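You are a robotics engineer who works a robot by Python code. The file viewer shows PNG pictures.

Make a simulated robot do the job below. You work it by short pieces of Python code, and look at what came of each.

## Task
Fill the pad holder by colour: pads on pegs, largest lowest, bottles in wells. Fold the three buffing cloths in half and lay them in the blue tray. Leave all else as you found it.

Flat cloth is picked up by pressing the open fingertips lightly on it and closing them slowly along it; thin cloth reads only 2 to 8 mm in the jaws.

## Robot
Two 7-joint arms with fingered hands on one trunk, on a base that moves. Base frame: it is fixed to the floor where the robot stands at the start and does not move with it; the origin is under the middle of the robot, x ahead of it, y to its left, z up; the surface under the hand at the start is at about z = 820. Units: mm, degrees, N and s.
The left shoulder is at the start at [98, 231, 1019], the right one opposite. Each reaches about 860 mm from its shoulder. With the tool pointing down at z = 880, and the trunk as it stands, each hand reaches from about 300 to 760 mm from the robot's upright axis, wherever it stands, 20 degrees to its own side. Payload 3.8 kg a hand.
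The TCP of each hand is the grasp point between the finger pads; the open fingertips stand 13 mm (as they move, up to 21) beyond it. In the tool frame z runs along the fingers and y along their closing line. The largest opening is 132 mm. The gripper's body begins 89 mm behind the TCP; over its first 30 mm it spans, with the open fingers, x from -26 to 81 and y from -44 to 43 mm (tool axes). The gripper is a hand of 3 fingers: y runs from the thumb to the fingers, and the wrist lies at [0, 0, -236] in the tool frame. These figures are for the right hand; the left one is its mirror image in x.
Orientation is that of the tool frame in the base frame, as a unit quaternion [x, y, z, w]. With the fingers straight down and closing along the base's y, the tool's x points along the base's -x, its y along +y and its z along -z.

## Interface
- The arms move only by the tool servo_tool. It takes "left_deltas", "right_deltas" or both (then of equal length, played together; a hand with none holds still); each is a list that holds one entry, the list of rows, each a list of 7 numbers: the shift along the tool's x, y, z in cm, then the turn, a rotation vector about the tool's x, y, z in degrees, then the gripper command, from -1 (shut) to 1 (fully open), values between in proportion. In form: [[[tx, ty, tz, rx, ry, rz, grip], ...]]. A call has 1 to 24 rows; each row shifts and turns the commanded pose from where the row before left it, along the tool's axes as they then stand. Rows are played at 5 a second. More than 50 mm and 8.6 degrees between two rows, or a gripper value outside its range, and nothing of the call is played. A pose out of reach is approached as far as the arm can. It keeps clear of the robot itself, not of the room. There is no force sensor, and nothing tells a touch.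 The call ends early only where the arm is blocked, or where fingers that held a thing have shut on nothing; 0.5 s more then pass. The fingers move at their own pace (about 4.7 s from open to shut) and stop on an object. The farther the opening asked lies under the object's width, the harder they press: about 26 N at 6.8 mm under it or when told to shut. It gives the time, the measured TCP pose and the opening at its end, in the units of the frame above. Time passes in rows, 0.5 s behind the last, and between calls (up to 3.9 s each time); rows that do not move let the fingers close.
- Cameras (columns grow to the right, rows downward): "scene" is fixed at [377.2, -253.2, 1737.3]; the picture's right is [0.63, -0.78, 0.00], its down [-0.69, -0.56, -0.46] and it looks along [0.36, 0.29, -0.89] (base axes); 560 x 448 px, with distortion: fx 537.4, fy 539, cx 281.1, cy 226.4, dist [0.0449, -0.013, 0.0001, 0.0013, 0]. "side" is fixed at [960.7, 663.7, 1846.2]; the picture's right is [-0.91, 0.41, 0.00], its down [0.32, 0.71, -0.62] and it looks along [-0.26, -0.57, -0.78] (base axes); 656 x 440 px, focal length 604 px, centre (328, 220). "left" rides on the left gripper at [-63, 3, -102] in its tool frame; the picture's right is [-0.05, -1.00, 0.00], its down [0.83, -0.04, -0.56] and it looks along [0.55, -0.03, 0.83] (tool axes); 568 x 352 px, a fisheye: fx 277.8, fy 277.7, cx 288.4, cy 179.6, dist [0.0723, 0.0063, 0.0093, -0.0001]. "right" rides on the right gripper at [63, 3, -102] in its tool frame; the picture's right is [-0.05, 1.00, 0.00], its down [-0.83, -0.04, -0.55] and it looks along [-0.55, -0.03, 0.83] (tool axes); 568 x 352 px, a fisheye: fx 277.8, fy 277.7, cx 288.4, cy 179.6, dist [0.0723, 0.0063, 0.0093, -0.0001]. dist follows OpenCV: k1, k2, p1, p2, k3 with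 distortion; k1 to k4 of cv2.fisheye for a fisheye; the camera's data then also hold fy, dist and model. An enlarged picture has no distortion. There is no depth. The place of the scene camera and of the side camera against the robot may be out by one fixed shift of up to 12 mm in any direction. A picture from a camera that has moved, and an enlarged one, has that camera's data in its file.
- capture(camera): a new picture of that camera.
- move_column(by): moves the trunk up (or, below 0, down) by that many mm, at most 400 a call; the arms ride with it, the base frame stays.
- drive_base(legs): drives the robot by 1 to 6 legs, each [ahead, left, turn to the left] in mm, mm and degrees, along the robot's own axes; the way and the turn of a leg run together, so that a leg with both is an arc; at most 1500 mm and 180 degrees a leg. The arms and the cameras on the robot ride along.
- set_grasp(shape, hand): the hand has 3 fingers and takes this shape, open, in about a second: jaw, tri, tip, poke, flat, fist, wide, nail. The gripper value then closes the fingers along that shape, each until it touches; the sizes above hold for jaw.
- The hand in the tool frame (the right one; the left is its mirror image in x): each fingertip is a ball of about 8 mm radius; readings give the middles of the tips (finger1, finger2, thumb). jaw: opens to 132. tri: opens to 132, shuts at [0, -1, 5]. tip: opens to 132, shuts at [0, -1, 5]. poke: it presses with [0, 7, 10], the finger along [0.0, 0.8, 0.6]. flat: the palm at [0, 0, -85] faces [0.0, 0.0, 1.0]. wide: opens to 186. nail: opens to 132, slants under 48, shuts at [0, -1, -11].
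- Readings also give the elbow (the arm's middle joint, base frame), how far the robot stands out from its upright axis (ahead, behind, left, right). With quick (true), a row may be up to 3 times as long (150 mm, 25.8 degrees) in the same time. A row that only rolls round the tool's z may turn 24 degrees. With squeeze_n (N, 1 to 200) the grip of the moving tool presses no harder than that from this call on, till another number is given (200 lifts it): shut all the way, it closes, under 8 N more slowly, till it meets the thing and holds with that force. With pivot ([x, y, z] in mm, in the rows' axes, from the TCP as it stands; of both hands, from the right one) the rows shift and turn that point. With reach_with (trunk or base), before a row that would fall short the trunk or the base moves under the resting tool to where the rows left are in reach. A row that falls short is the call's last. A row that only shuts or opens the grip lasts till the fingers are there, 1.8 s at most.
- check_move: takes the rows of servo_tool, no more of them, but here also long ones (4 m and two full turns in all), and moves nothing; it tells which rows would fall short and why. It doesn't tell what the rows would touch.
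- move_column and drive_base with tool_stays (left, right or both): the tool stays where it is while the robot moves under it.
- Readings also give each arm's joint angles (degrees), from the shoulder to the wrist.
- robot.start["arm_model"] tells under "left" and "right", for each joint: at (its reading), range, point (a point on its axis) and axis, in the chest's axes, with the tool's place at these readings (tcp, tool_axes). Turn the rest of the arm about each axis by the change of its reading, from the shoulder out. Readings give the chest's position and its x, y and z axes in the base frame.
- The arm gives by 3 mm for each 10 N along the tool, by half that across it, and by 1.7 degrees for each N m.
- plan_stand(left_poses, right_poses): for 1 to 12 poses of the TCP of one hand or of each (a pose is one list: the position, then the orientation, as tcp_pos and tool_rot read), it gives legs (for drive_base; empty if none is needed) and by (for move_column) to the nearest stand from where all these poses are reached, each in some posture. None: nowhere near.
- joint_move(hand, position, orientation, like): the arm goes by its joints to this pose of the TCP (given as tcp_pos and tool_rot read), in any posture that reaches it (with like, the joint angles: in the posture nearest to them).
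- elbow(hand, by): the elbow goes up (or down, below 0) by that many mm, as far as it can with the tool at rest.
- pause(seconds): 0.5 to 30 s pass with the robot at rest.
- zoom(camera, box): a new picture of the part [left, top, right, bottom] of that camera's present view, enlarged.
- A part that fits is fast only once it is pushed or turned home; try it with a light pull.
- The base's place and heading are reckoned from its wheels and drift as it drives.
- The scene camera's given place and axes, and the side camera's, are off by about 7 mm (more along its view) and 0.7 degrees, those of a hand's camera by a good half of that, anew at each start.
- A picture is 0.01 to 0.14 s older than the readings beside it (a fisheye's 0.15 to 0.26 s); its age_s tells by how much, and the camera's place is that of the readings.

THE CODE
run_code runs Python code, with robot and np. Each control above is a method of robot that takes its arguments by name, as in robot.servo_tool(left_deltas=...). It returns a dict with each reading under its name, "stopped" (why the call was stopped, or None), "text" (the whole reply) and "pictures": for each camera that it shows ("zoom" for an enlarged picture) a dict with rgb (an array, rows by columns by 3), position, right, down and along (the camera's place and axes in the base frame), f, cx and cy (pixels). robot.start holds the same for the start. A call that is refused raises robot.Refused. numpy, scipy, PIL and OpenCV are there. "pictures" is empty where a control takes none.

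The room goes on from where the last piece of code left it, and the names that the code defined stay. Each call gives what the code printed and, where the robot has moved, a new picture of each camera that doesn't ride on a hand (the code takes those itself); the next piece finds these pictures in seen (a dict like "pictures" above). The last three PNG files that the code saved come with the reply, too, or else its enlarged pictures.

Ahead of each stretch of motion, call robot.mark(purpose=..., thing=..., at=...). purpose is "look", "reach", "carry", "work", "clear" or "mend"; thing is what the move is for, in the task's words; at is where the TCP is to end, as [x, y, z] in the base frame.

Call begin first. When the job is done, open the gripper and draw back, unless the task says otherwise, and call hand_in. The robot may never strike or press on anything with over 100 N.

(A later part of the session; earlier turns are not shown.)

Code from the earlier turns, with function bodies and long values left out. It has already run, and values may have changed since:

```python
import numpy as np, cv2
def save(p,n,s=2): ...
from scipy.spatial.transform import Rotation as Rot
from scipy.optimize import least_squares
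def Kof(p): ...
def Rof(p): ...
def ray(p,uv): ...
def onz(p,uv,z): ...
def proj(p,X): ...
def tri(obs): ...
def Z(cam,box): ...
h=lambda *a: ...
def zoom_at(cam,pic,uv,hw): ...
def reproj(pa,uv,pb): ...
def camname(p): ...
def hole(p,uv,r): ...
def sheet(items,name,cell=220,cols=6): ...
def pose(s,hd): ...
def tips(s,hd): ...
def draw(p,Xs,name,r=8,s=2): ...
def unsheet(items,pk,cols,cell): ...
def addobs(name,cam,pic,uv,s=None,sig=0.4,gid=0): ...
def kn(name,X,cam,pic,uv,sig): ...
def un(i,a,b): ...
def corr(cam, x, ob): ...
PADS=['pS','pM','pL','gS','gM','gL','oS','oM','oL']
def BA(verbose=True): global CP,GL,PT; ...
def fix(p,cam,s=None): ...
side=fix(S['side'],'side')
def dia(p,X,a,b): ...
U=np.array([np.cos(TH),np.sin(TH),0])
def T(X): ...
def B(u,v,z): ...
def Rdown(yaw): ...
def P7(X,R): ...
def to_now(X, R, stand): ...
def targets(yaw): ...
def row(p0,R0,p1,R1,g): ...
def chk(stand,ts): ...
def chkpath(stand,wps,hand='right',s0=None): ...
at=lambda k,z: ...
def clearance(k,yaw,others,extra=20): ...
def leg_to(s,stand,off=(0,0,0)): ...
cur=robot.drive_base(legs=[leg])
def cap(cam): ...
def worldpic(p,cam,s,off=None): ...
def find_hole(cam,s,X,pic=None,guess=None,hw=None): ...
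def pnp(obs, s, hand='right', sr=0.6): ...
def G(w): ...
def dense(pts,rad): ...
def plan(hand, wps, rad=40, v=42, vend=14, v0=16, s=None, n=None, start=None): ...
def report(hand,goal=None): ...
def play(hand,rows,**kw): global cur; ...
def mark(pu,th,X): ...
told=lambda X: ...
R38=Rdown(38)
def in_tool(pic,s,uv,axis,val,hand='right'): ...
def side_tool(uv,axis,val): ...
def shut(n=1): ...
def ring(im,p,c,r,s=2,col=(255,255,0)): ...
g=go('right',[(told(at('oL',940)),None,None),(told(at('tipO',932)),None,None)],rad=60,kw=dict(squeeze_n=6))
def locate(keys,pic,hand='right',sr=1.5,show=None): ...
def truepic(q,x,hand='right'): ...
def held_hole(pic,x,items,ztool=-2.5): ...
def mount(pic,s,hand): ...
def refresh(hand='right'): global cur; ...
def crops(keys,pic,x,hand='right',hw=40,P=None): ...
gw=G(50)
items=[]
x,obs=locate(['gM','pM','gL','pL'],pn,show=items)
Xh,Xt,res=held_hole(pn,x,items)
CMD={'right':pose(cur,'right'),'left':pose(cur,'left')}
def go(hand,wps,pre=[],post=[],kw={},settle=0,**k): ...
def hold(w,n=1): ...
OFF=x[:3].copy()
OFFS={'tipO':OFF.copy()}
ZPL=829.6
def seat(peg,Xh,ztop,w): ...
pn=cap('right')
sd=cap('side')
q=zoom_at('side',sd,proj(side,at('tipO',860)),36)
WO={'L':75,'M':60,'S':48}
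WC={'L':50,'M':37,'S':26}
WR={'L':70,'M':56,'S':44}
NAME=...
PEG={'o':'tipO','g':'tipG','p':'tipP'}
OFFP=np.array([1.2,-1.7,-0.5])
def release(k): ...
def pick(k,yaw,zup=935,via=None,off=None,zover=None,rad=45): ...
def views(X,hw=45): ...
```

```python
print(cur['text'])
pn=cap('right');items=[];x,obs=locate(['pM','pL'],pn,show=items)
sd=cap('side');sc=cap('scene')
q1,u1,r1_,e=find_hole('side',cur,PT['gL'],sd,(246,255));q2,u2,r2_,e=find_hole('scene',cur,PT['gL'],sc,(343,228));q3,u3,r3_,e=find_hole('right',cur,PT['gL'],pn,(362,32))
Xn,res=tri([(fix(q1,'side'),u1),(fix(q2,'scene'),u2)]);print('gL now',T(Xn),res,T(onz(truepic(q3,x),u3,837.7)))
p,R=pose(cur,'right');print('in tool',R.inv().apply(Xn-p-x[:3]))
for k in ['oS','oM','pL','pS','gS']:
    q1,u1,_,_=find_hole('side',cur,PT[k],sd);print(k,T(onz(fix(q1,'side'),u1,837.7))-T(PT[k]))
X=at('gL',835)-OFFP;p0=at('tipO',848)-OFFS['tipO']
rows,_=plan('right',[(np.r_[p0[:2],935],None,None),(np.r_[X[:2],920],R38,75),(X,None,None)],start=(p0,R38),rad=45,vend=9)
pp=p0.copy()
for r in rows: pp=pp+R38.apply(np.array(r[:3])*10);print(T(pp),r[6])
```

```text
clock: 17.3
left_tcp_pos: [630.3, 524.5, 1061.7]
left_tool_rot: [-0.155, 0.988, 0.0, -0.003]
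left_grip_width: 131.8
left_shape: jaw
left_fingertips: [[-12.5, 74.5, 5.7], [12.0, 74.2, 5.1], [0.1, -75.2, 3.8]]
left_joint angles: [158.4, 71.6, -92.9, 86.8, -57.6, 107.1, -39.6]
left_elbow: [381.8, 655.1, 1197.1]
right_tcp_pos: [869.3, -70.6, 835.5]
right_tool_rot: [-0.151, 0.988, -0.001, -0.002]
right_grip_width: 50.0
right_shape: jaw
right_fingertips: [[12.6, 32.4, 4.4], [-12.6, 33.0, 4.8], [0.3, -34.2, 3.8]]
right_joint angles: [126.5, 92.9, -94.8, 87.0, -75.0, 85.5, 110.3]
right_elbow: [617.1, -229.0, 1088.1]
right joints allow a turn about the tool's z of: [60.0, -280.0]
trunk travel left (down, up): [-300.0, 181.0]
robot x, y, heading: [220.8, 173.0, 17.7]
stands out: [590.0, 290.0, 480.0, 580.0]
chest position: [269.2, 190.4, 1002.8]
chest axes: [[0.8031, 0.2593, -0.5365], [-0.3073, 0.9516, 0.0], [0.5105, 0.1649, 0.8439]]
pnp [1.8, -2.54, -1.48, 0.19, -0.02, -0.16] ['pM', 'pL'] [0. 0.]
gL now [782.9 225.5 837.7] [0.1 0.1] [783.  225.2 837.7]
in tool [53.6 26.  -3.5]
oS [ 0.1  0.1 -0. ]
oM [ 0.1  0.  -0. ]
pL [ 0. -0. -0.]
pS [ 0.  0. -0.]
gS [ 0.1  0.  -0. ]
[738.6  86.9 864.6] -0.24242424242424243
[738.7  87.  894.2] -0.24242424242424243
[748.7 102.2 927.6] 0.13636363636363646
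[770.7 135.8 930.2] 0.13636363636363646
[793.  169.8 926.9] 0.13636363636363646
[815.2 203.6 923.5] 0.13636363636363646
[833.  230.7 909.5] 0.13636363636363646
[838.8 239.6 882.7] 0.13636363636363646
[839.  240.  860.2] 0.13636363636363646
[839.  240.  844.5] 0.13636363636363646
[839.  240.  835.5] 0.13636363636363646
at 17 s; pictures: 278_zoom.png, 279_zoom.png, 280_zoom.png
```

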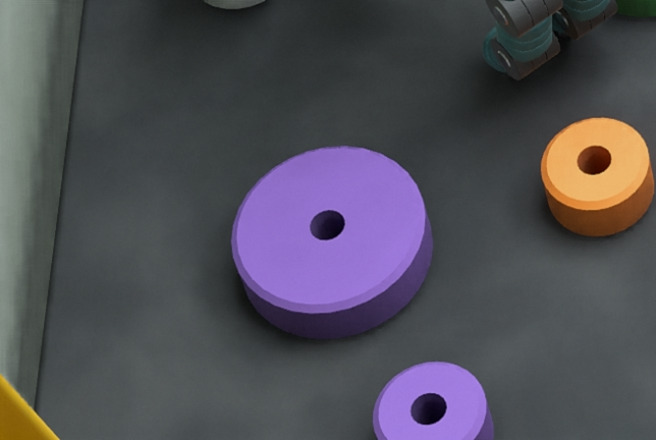

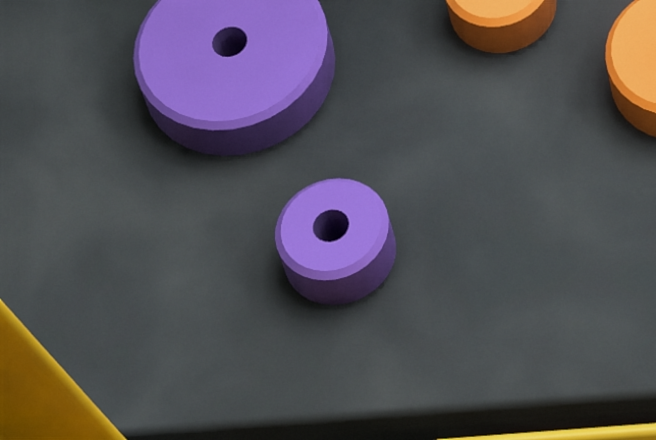

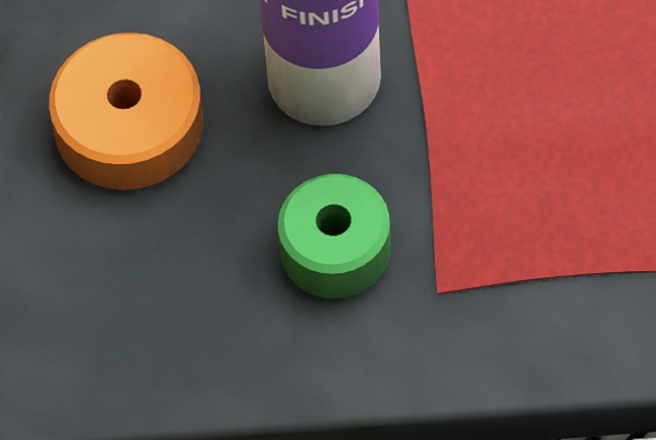

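```python
PT['gL']=Xn.copy();OFF=x[:3]*0.5+OFFP*0.5
X=at('gL',868)-OFF;mark('mend',NAME['gL'],at('gL',835)-OFF)
p,R=CMD['right']
go('right',[(np.r_[p[:2],876],None,77),(X+[0,0,8],None,None),(X,None,None)],rad=15,v=28,vend=7,settle=1)
def aim(k,keys,pic=None):
    pn=pic or cap('right');items=[];x,obs=locate([k]+keys,pn,show=items)
    p,R=pose(cur,'right');print('pad in tool',R.inv().apply(PT[k]-p-x[:3]),'cmd-meas',CMD['right'][0]-p)
    draw(truepic(pn,x),[PT[k],*(tips(cur,'right')+x[:3])],'a.png');return x
x=aim('gL',['pM','pL','oS','oM'])
```

```text
right t=18.9 world(uvz)=[782.9 226.4 868. ] open=76.0 tips=[[11.8, 46.2, 4.9], [-11.8, 46.2, 4.7], [-0.6, -47.1, 3.8]] j=[129.7, 100.4, -90.8, 101.6, -74.6, 90.5, 119.0] stopped=None err=[0.3 0.8 0. ] 0.26deg
pnp [3.09, -3.43, 6.7, 0.35, 6.36, -1.11] ['gL', 'pM', 'oS', 'oM'] [0.1 0.1 0.3 0.3]
pad in tool [ 1.5  1.1 38. ] cmd-meas [-0.3 -0.8 -0. ]
at 19 s; pictures: scene, side, a.png
```

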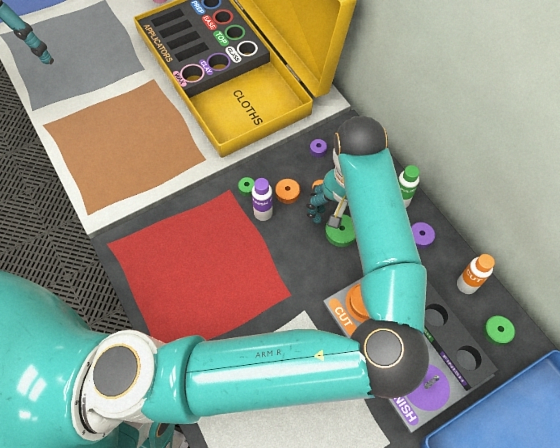

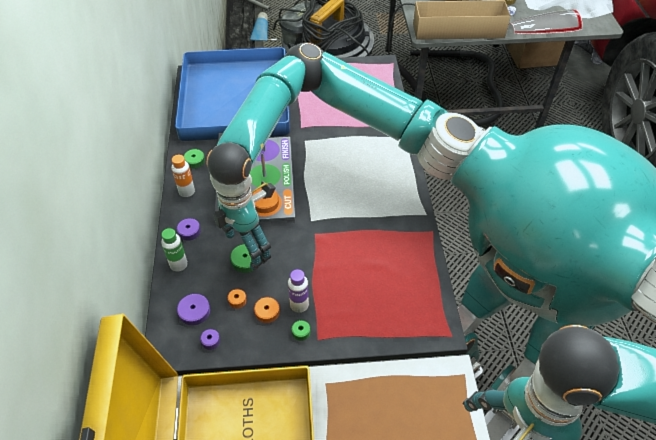

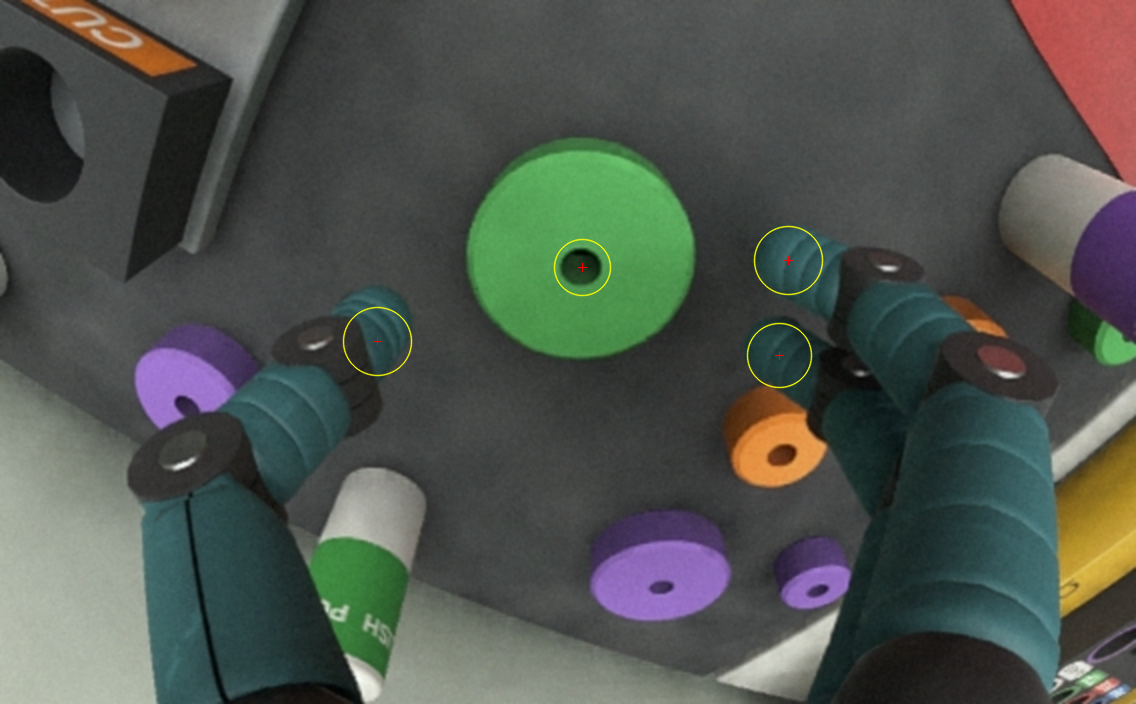

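```python
def good_hole(q,u,X,s=None,cam='right'):
    # dark inside, evenly coloured ring outside
    w=worldpic(q,cam,cur);c=onz(w,u,X[2]);t=np.linspace(0,2*np.pi,24,endpoint=False)
    def samp(r):
        uu=proj(w,c+r*np.c_[np.cos(t),np.sin(t),0*t]);uu=np.clip(np.round(uu).astype(int),0,[q['rgb'].shape[1]-1,q['rgb'].shape[0]-1])
        return q['rgb'][uu[:,1],uu[:,0]].astype(float)
    o=samp(7.2);i=samp(3.6);m=np.median(o,0)
    return np.abs(o-m).max()<30 and i.max(1).max()<m.max()*0.85 and (m.max()-m.min())>45
def locate(keys,pic,hand='right',sr=0.4,show=None):
    obs=[];ks=[]
    for k in keys:
        try:
            u0=proj(worldpic(pic,hand,cur),PT[k])
            if not(12<u0[0]<556 and 12<u0[1]<340): continue
            q,u,r,e=find_hole(hand,cur,PT[k],pic)
            if not good_hole(q,u,PT[k],cam=hand): continue
        except Exception as ex: continue
        obs.append((q,u,PT[k]));ks.append(k)
        if show is not None: show.append((q,u,3*r,k))
    if not obs: print('no features'); return np.r_[OFF,0,0,0],obs
    p,R=pose(cur,hand); O=[(fix(q,hand,cur),u,X) for q,u,X in obs]; O=[(q['position'],ray(q,u)[0],X) for q,u,X in O]
    def f(x):
        dR=Rot.from_rotvec(np.radians(x[3:])); r=[]
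        for o,d,X in O: r+=list(np.cross(X-(p+x[:3]+dR.apply(o-p)),dR.apply(d))/0.2)
        return np.r_[r,(x[:3]-OFF)/[4,4,1],(x[3:]-[0,0,-0.3])/sr]
    so=least_squares(f,np.r_[OFF,0,0,0],loss='soft_l1');res=np.linalg.norm(f(so.x)[:-6].reshape(-1,3),axis=1)*0.2
    print('pnp',np.round(so.x,2).tolist(),ks,res)
    return so.x,obs
LEFT=[k for k in PADS if k!='oL']
x=aim('gL',[k for k in LEFT if k!='gL'])
def grasp(k,x,yaw):
    global OFF
    OFF=x[:3].copy();OFFS[k]=OFF.copy()
    go('right',[(at(k,835)-OFF,Rdown(yaw),None)],v=16,v0=10,vend=7,post=hold(WC[k[1]]))
    LEFT.remove(k)
assert np.abs(x[:3]-OFF).max()<3
grasp('gL',x,38);views(PT['gL'],60)
```

```text
pnp [1.93, -2.32, -0.7, 0.03, -0.13, -0.29] ['gL', 'pL', 'oS'] [0. 0. 0.]
pad in tool [ 0.7 -0.3 30.6] cmd-meas [-0.3 -0.8 -0. ]
right t=21.2 world(uvz)=[782.7 226.1 834.8] open=52.2 tips=[[11.9, 32.9, 5.2], [-12.4, 33.7, 4.3], [-0.5, -35.0, 4.6]] j=[131.7, 100.3, -98.6, 103.2, -75.5, 84.5, 119.2] stopped=None err=[ 0.   0.6 -0.2] 0.26deg
at 21 s; pictures: scene, side, a.png, b.png
```

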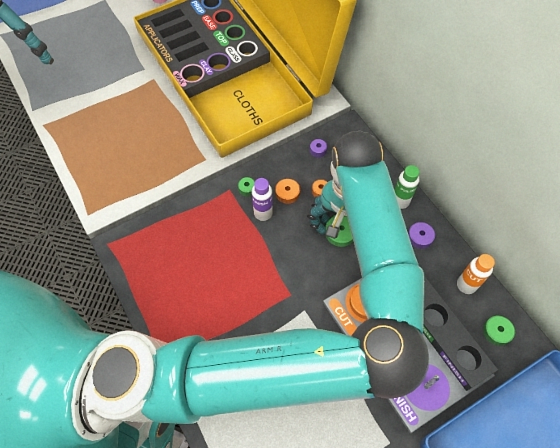

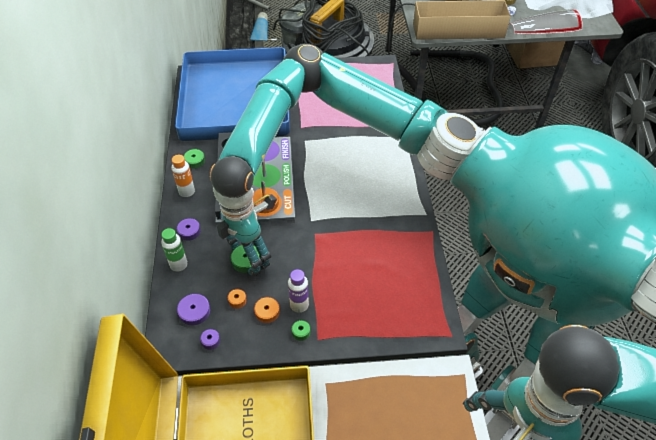

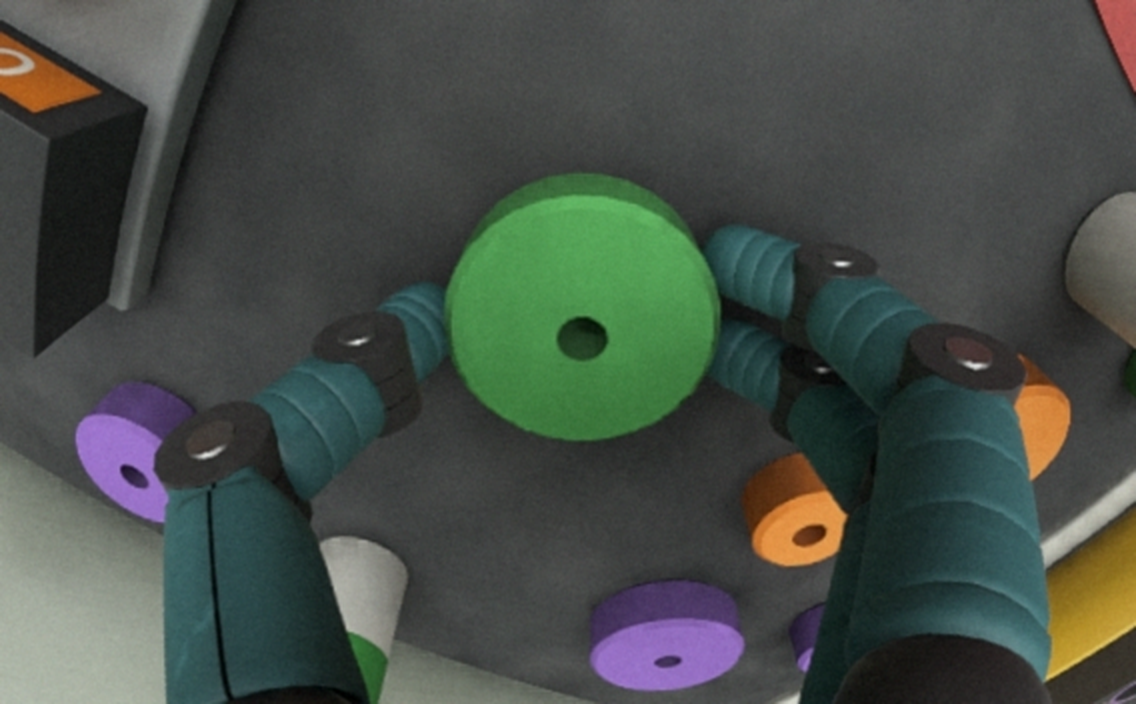

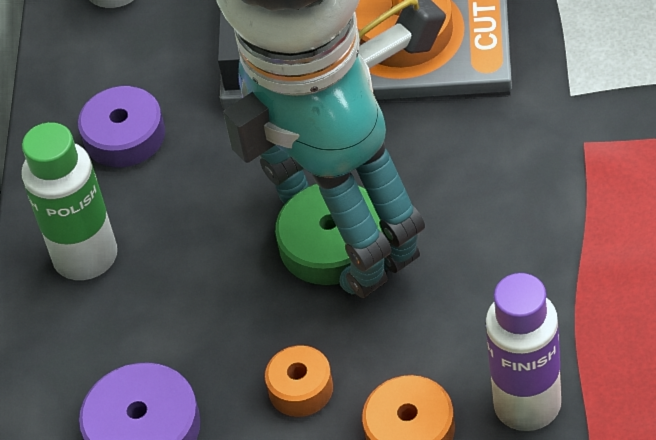

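```python
STACK={'tipO':ZPL+20.1,'tipG':ZPL,'tipP':ZPL}
def inhand(pic=None):
    pic=pic or cap('right');p,R=pose(cur,'right');Xg=p+OFF+R.apply([0,0,-2.7])
    q,u,r,e=find_hole('right',cur,Xg,pic);ok=good_hole(q,u,Xg)
    t=in_tool(q,cur,u,2,-2.7);print('hole in tool',t,ok);return t,ok
def carry(k,yaw=38,zup=950,via=None,rad=55):
    global OFF
    t,ok=inhand();assert ok and np.hypot(*t[:2])<4
    peg=PEG[k[0]];OFF=OFFS.get(peg,OFFS['tipO']).copy();Rk=Rdown(yaw);t[2]=0
    X=at(peg,928)-OFF-Rk.apply(t);mark('carry',NAME[k],np.r_[X[:2],STACK[peg]+18]);p,R=CMD['right']
    wps=[(np.r_[p[:2],zup],None,None)]+[(np.array(v)-OFF,None,None) for v in (via or [])]+[(np.r_[X[:2],946],Rk,None),(X,None,None)]
    go('right',wps,rad=[rad]*(len(wps)-2)+[15],vend=7,settle=1)
    pn=cap('right');items=[];x,obs=locate(LEFT,pn,show=items)
    Xh,Xt,res=held_hole(pn,x,items,-2.7);print('peg',T(PT[peg]))
    sheet(items,'b.png',cols=7,cell=160);draw(truepic(pn,x),[PT[j] for j in('tipO','tipG','tipP','white_fl','red_fr','white_fr')],'a.png',r=2)
    OFF=x[:3].copy();OFFS[peg]=OFF.copy()
    return Xh,Xt,res
Xh,Xt,res=carry('gL')
```

```text
hole in tool [-0.9 -0.3 -2.7] True
right t=24.0 world(uvz)=[739.4   1.4 928.4] open=49.7 tips=[[11.7, 32.6, 5.7], [-11.7, 33.0, 5.2], [0.6, -34.5, 3.8]] j=[125.1, 133.8, -79.2, 106.3, -72.4, 104.0, 93.1] stopped=None err=[ 0.2 -0.   0.4] 0.25deg
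pnp [0.5, -3.44, -0.12, -0.01, -0.01, -0.32] ['pM'] [0.]
hole by hand cam [741.1   1.4 931.1] tri [740.4   1.2 931.8] [0.4 0.4] in tool [-0.5 -0.2 -3.4]
peg [740.    1.6 904.3]
at 24 s; pictures: scene, side, b.png, a.png
```

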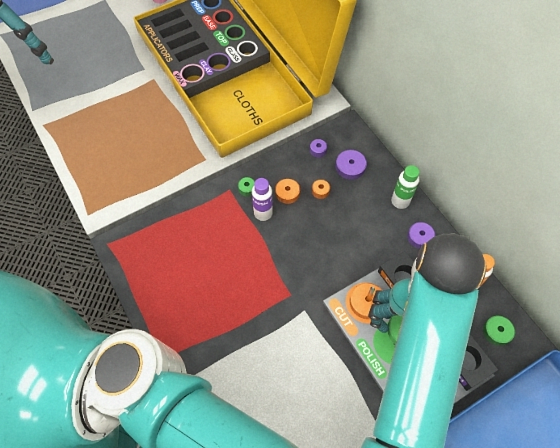

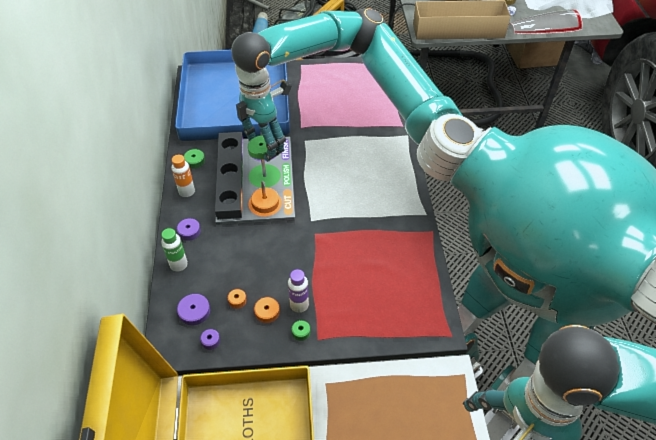

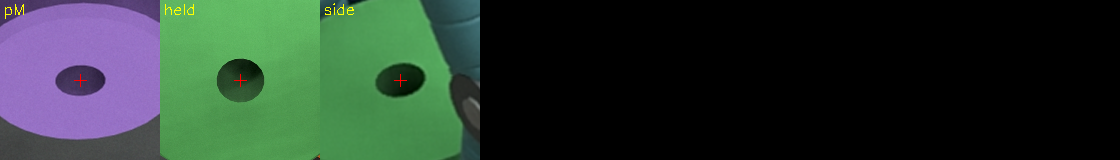

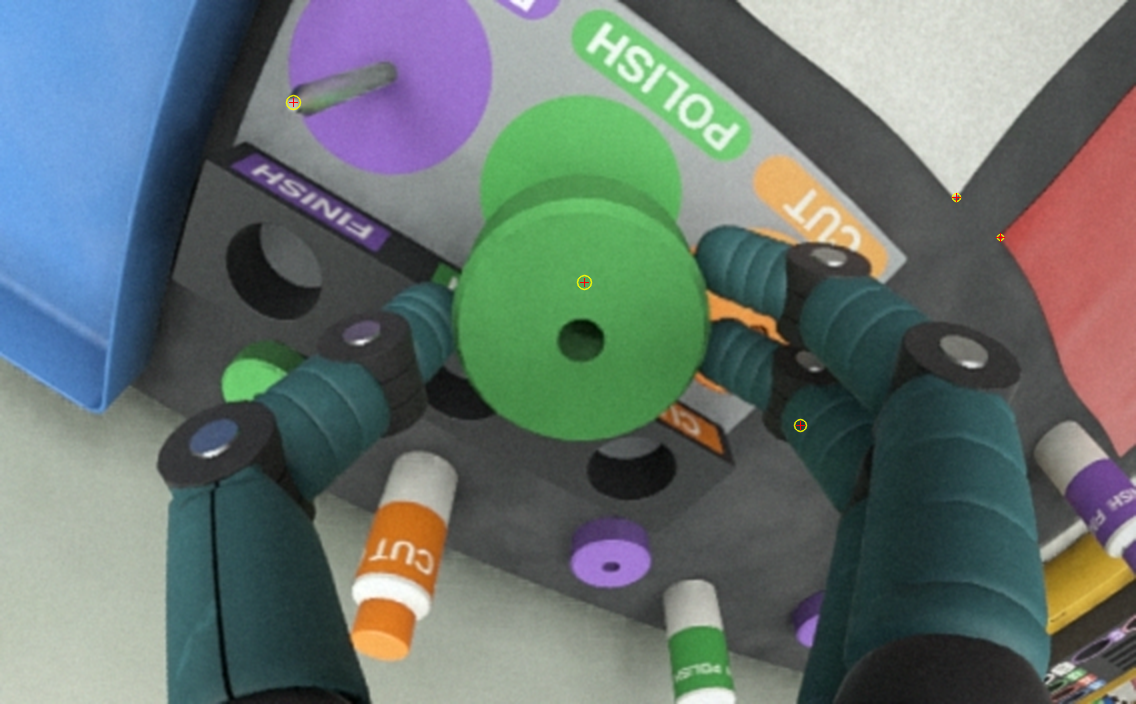

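```python
def put(k,Xh,Xt):
    peg=PEG[k[0]];X=0.5*(Xh+Xt);X[:2]=0.3*Xh[:2]+0.7*Xt[:2]
    assert np.linalg.norm((X-PT[peg])[:2])<4
    seat(peg,X,STACK[peg]-0.3,None);STACK[peg]+=20.1
    save(cap('right'),'a.png',1)
    q=zoom_at('side',cap('side'),proj(side,at(peg,865)),45);draw(fix(q,'side'),[PT['tipO'],PT['tipG'],PT['tipP'],at(peg,STACK[peg])],'b.png',r=1,s=1)
put('gL',Xh,Xt)
```

```text
corr [-0.6  0.3  0. ]
right t=25.9 world(uvz)=[739.3   1.5 848.3] open=49.7 tips=[[12.2, 32.3, 5.4], [-11.3, 33.9, 4.4], [-0.2, -34.8, 4.1]] j=[122.4, 135.9, -91.6, 112.0, -76.0, 89.1, 92.8] stopped=None err=[0.2 0.1 1.6] 0.26deg
at 26 s; pictures: scene, side, a.png, b.png
```

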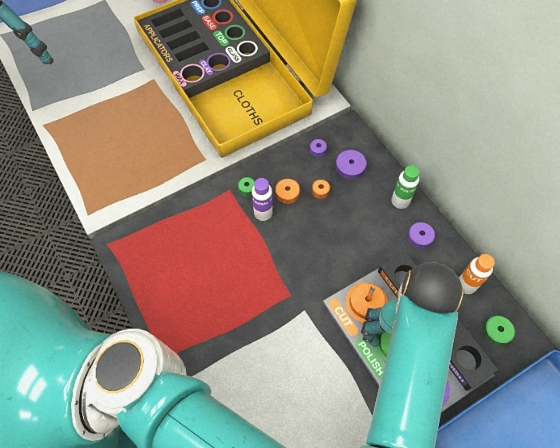

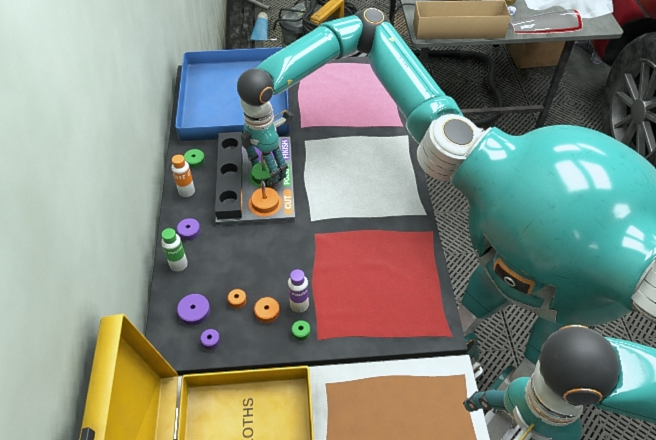

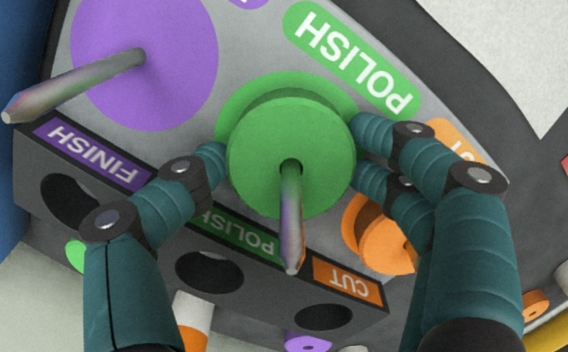

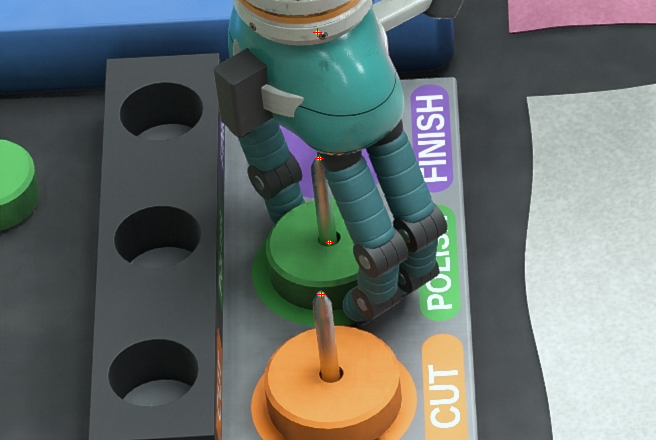

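```python
def hover(k,yaw,zup=952,via=None,zover=925,rad=40):
    global OFF
    off=OFFS['gL'] if T(PT[k])[1]>100 else OFFS['tipG']*0.5+OFFS['gL']*0.5
    X=at(k,868)-off; mark('reach',NAME[k],at(k,835)-off); p,R=CMD['right']; Rk=Rdown(yaw); w=WO[k[1]]
    wps=[(np.r_[p[:2],zup],None,None)]+[(np.array(v)-off,Rk,w) for v in (via or [])]+[(np.r_[X[:2],zover],Rk,w),(X,None,None)]
    OFF=off.copy()
    go('right',wps,rad=[30]+[rad]*(len(wps)-2),vend=8,settle=1)
    return aim(k,[j for j in LEFT if j!=k])
release('gL')
x=hover('pL',68,via=[B(848,285,955)],zover=935,rad=30)
```

```text
right t=31.0 world(uvz)=[881.6 339.7 867.5] open=74.2 tips=[[12.4, 43.4, 5.2], [-11.8, 45.9, 4.8], [-0.1, -46.0, 4.4]] j=[119.1, 71.4, -73.1, 60.5, -84.5, 98.5, 77.6] stopped=None err=[ 0.2  1.  -0.5] 0.25deg
pnp [2.47, -1.58, 0.17, -0.0, 0.05, -0.32] ['pL', 'oS', 'oM'] [0.  0.1 0. ]
pad in tool [ 1.7 -0.6 30.6] cmd-meas [-0.2 -1.   0.5]
at 31 s; pictures: scene, side, a.png
```

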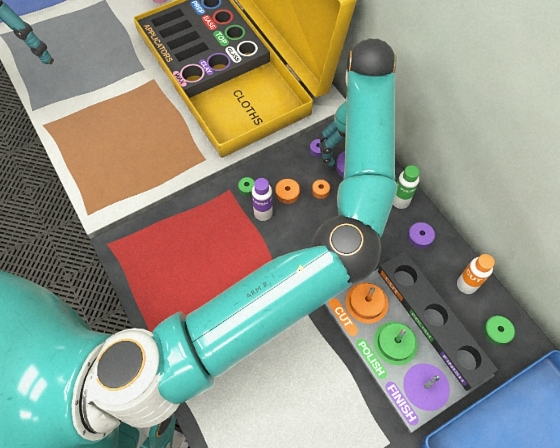

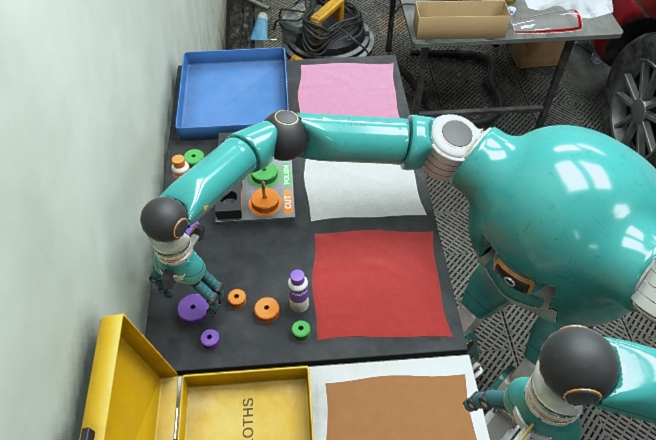

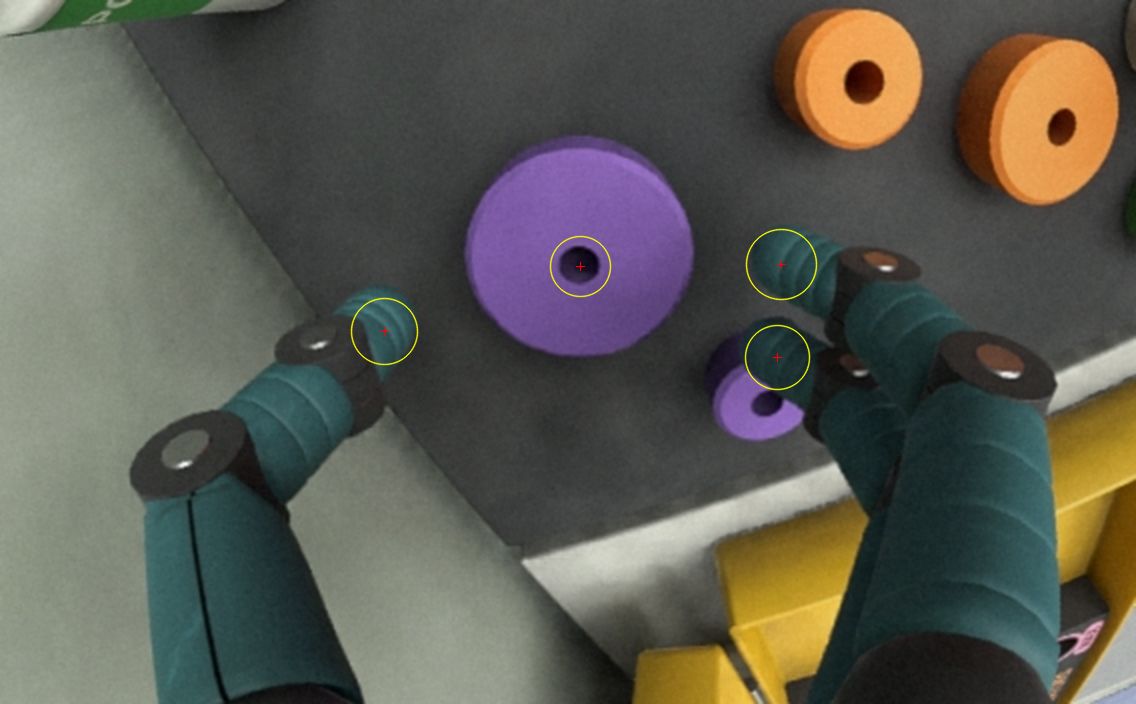

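```python
grasp('pL',x,68)
OFFS['tipP']=OFFS['tipG']+[0,-0.5,0]
Xh,Xt,res=carry('pL',zup=955,via=[B(815,230,955)])
```

```text
right t=33.2 world(uvz)=[881.6 339.2 834.6] open=51.5 tips=[[11.7, 32.7, 5.1], [-12.5, 34.4, 5.9], [0.4, -34.2, 4.2]] j=[115.3, 71.9, -73.2, 62.9, -84.6, 94.7, 78.5] stopped=None err=[-0.   0.5 -0.4] 0.25deg
hole in tool [-1.9  0.7 -2.7] True
right t=37.2 world(uvz)=[739.  -82.6 928. ] open=49.7 tips=[[11.7, 32.7, 5.1], [-11.6, 32.5, 4.0], [0.4, -34.2, 4.2]] j=[116.1, 141.5, -78.4, 98.8, -71.5, 100.5, 76.4] stopped=None err=[ 0.1  0.  -0. ] 0.41deg
pnp [-0.37, -4.12, -0.06, -0.02, -0.01, -0.23] ['pM', 'gM'] [0. 0.]
hole by hand cam [739.9 -81.7 930.7] tri [738.7 -82.3 932.5] [0.3 0.3] in tool [-0.8  0.3 -4.5]
peg [740.  -80.9 904.4]
at 37 s; pictures: scene, side, b.png, a.png
```

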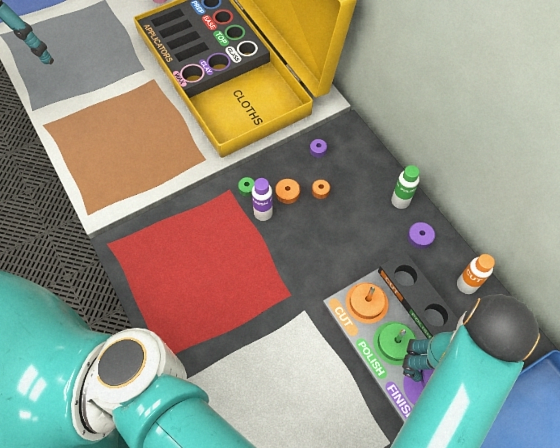

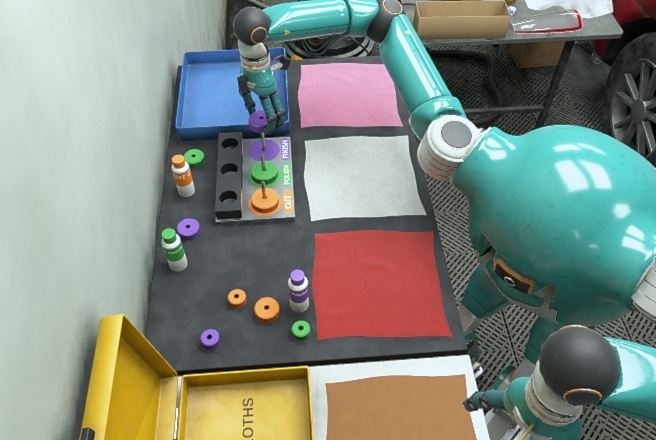

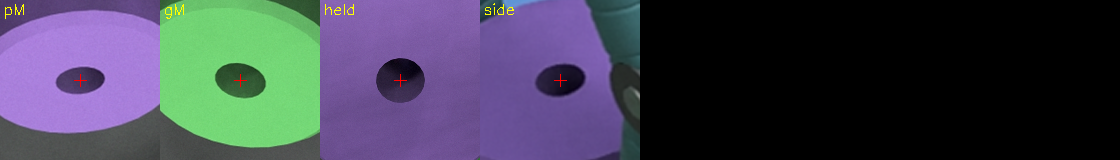

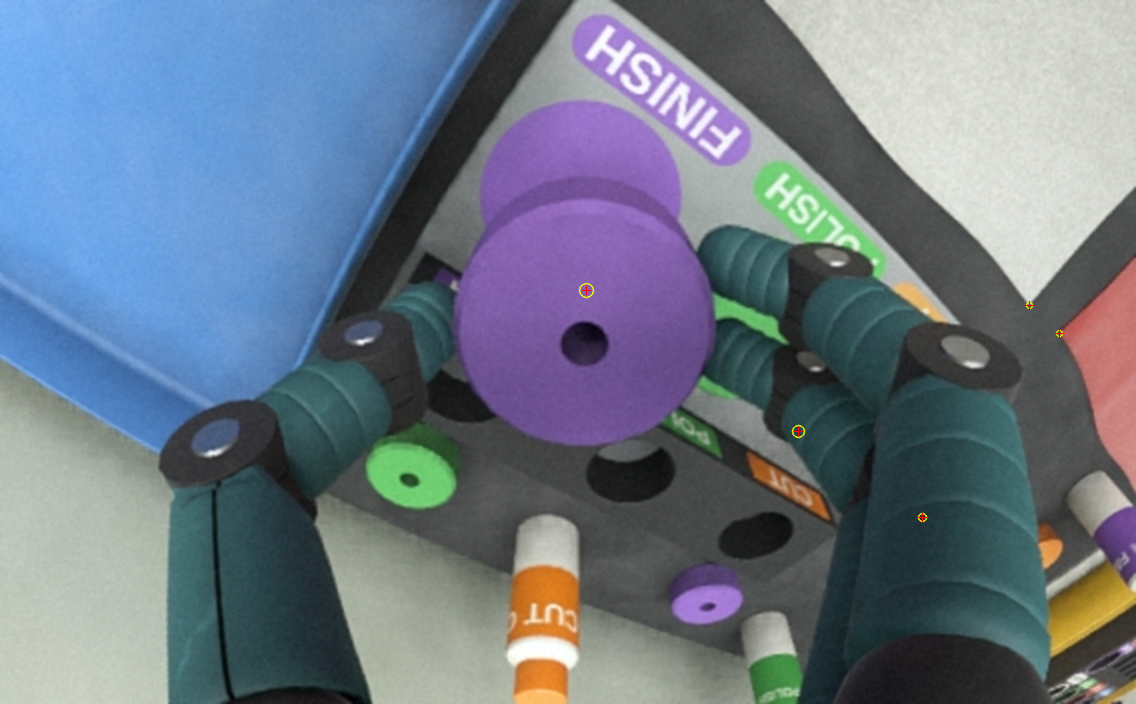

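```python
put('pL',Xh,Xt)
```

```text
corr [0.9 1.2 0. ]
right t=39.2 world(uvz)=[739.  -81.7 847.8] open=49.7 tips=[[11.4, 31.8, 4.8], [-11.6, 32.5, 4.0], [0.1, -34.1, 5.4]] j=[117.7, 142.7, -92.6, 104.4, -74.8, 87.4, 77.1] stopped=None err=[0.1 0.2 1.3] 0.31deg
at 39 s; pictures: scene, side, a.png, b.png
```

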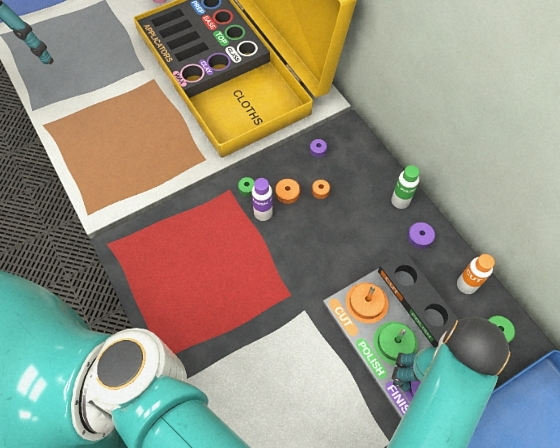

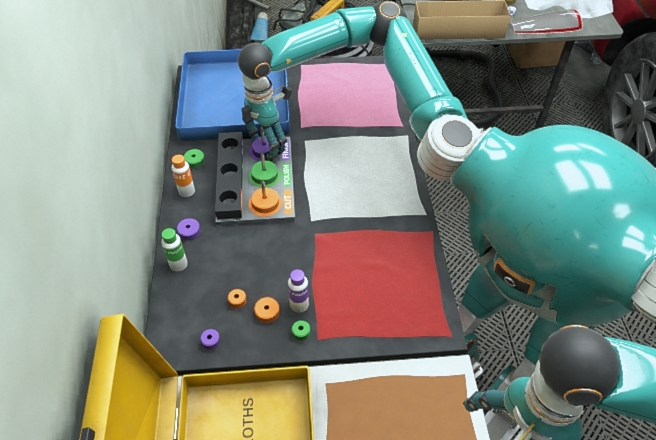

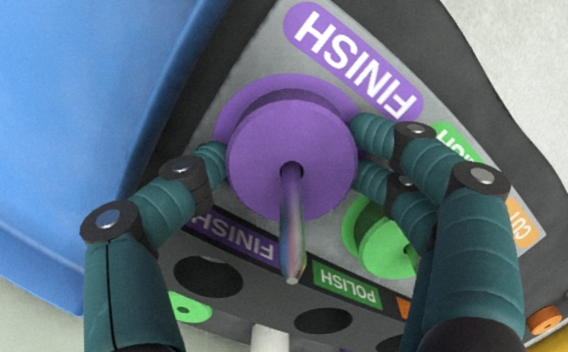

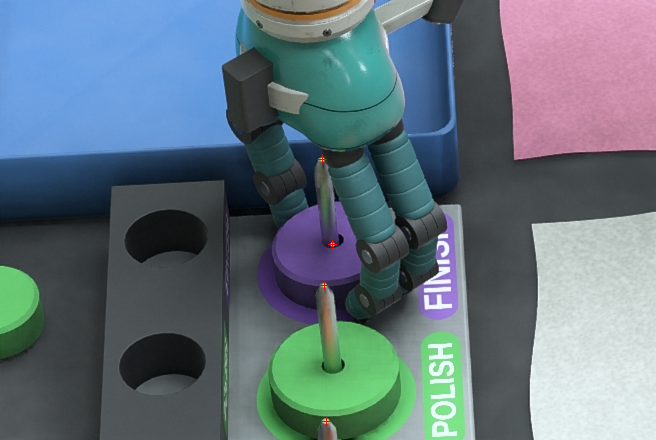

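```python
def hover(k,yaw,zup=952,via=None,zover=925,rad=40,zh=868,v=42,off=None,w=None):
    global OFF
    if off is None: off=OFFS['gL'] if T(PT[k])[1]>100 else OFFS['tipG']*0.5+OFFS['gL']*0.5
    X=at(k,zh)-off; mark('reach',NAME[k],at(k,835)-off); p,R=CMD['right']; Rk=Rdown(yaw); w=w or WO[k[1]]
    wps=[(np.r_[p[:2],zup],None,None)]+[(np.array(v)-off,Rk,w) for v in (via or [])]+[(np.r_[X[:2],zover],Rk,w),(X,None,None)]
    OFF=off.copy()
    go('right',wps,rad=[30]+[rad]*(len(wps)-2),vend=8,settle=1,v=v)
    return aim(k,[j for j in LEFT if j!=k])
release('pL')
x=hover('gM',30,zup=940,zover=925,zh=878,v=34,rad=35)
```

```text
right t=43.3 world(uvz)=[905.1 -70.2 877.1] open=59.8 tips=[[12.1, 38.0, 5.9], [-12.2, 37.6, 6.2], [0.0, -39.4, 4.8]] j=[105.2, 111.2, -78.9, 55.3, -73.7, 93.9, 68.7] stopped=None err=[ 0.2 -0.2 -0.9] 0.39deg
pnp [1.01, -4.57, -0.42, -0.01, 0.0, -0.3] ['gM'] [0.]
pad in tool [-0.4  1.9 39.3] cmd-meas [-0.2  0.2  0.9]
at 43 s; pictures: scene, side, a.png
```

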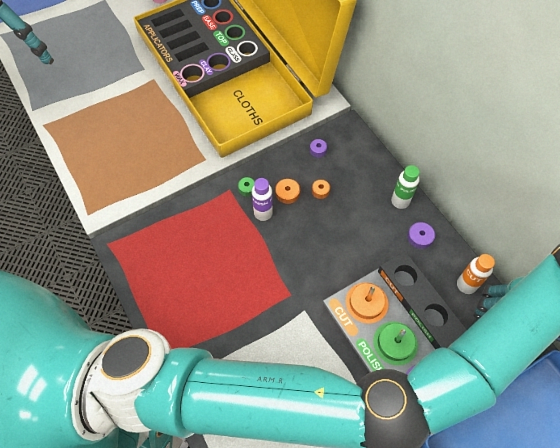

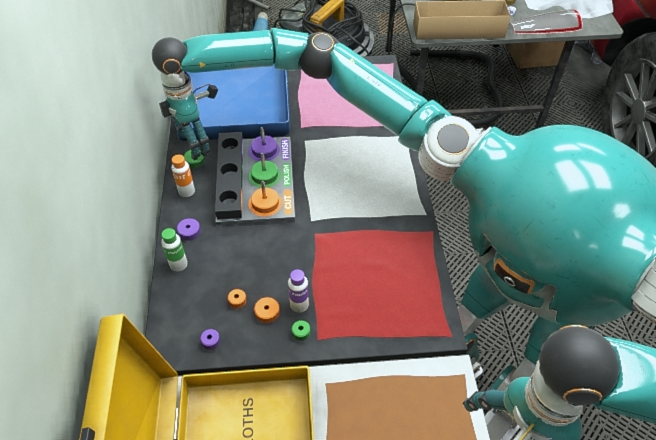

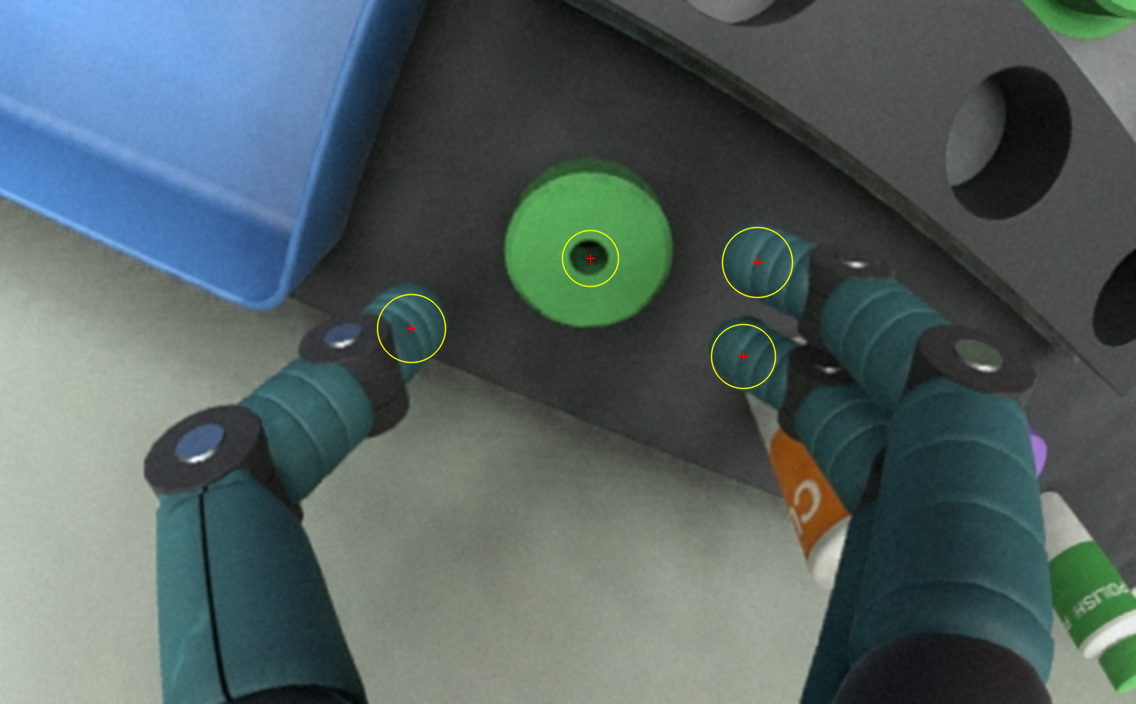

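```python
grasp('gM',x,30)
Xh,Xt,res=carry('gM',zup=948,rad=45)
```

```text
right t=45.5 world(uvz)=[904.7 -69.5 834.9] open=40.0 tips=[[12.1, 27.1, 5.0], [-11.9, 28.5, 4.9], [-0.8, -27.5, 3.8]] j=[100.2, 111.6, -82.8, 59.0, -68.4, 85.8, 69.4] stopped=None err=[ 0.1  0.6 -0.1] 0.37deg
hole in tool [-2.4  0.5 -2.7] True
right t=48.2 world(uvz)=[738.3  -0.3 927.8] open=36.4 tips=[[12.1, 27.1, 5.0], [-12.2, 26.7, 6.3], [-0.8, -27.5, 3.8]] j=[118.6, 134.7, -75.6, 106.7, -70.5, 101.3, 92.4] stopped=None err=[-0.1 -0.  -0.2] 0.30deg
pnp [-0.42, -3.51, -0.2, -0.02, 0.06, -0.29] ['pM'] [0.]
hole by hand cam [739.    1.  930.4] tri [738.4   0.7 931.4] [0.1 0.1] in tool [-1.5  0.5 -3.7]
peg [740.    1.6 904.3]
at 48 s; pictures: scene, side, b.png, a.png
```

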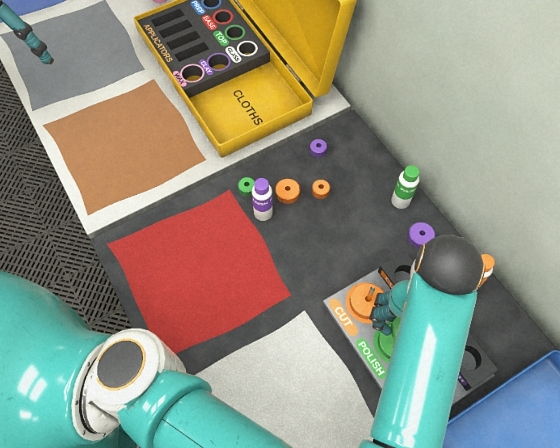

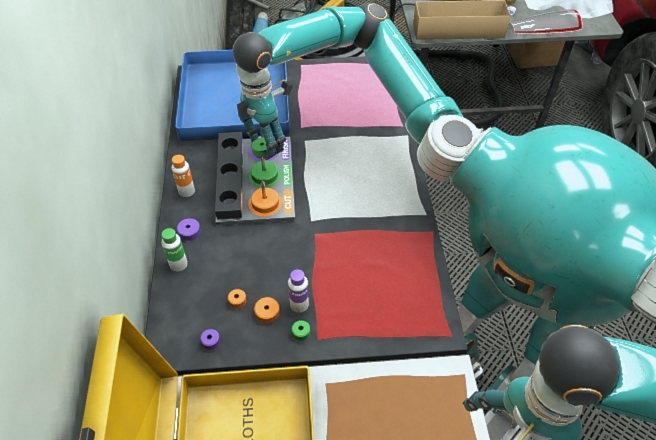

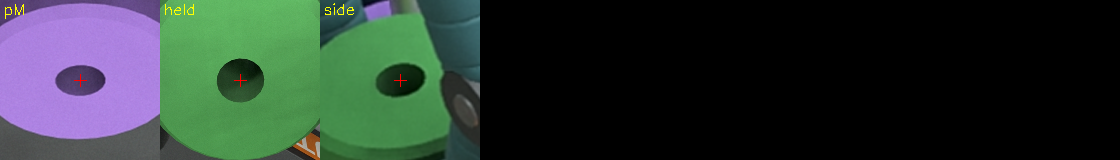

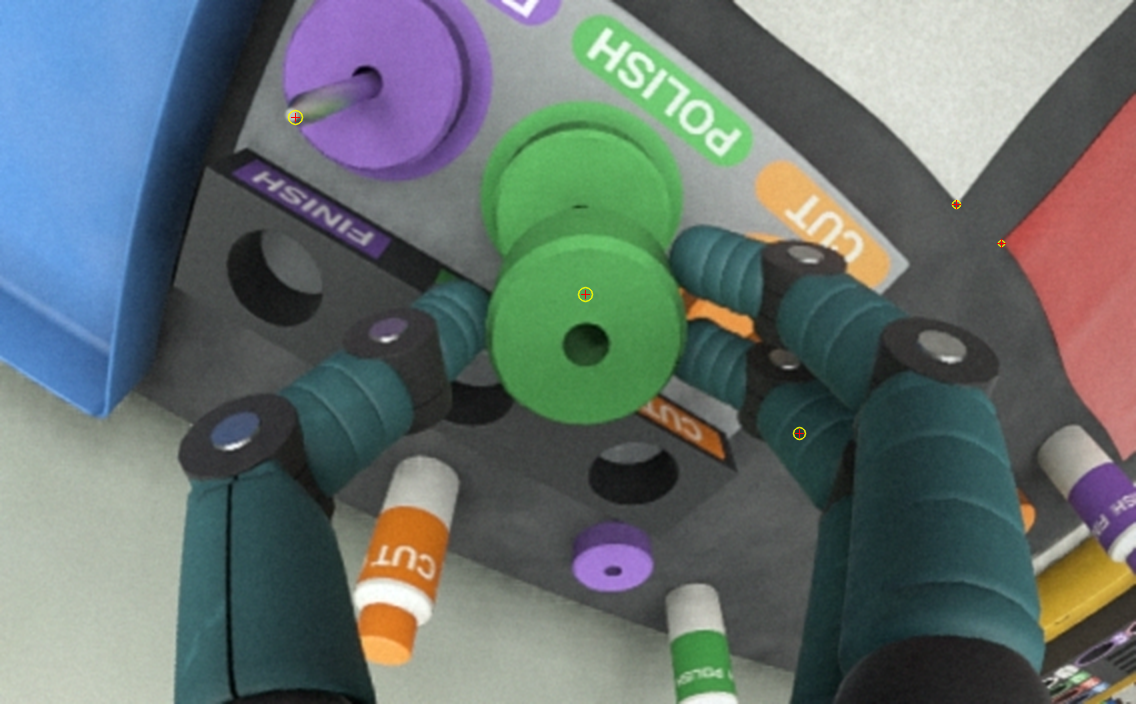

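```python
put('gM',Xh,Xt)
```

```text
corr [1.5 0.8 0. ]
right t=50.0 world(uvz)=[739.2   1.2 867.8] open=36.4 tips=[[12.1, 27.1, 5.0], [-12.2, 26.7, 6.3], [0.1, -27.9, 5.2]] j=[117.2, 135.8, -85.0, 111.0, -73.2, 90.2, 92.3] stopped=None err=[0.5 0.8 0.6] 0.22deg
at 50 s; pictures: scene, side, a.png, b.png
```

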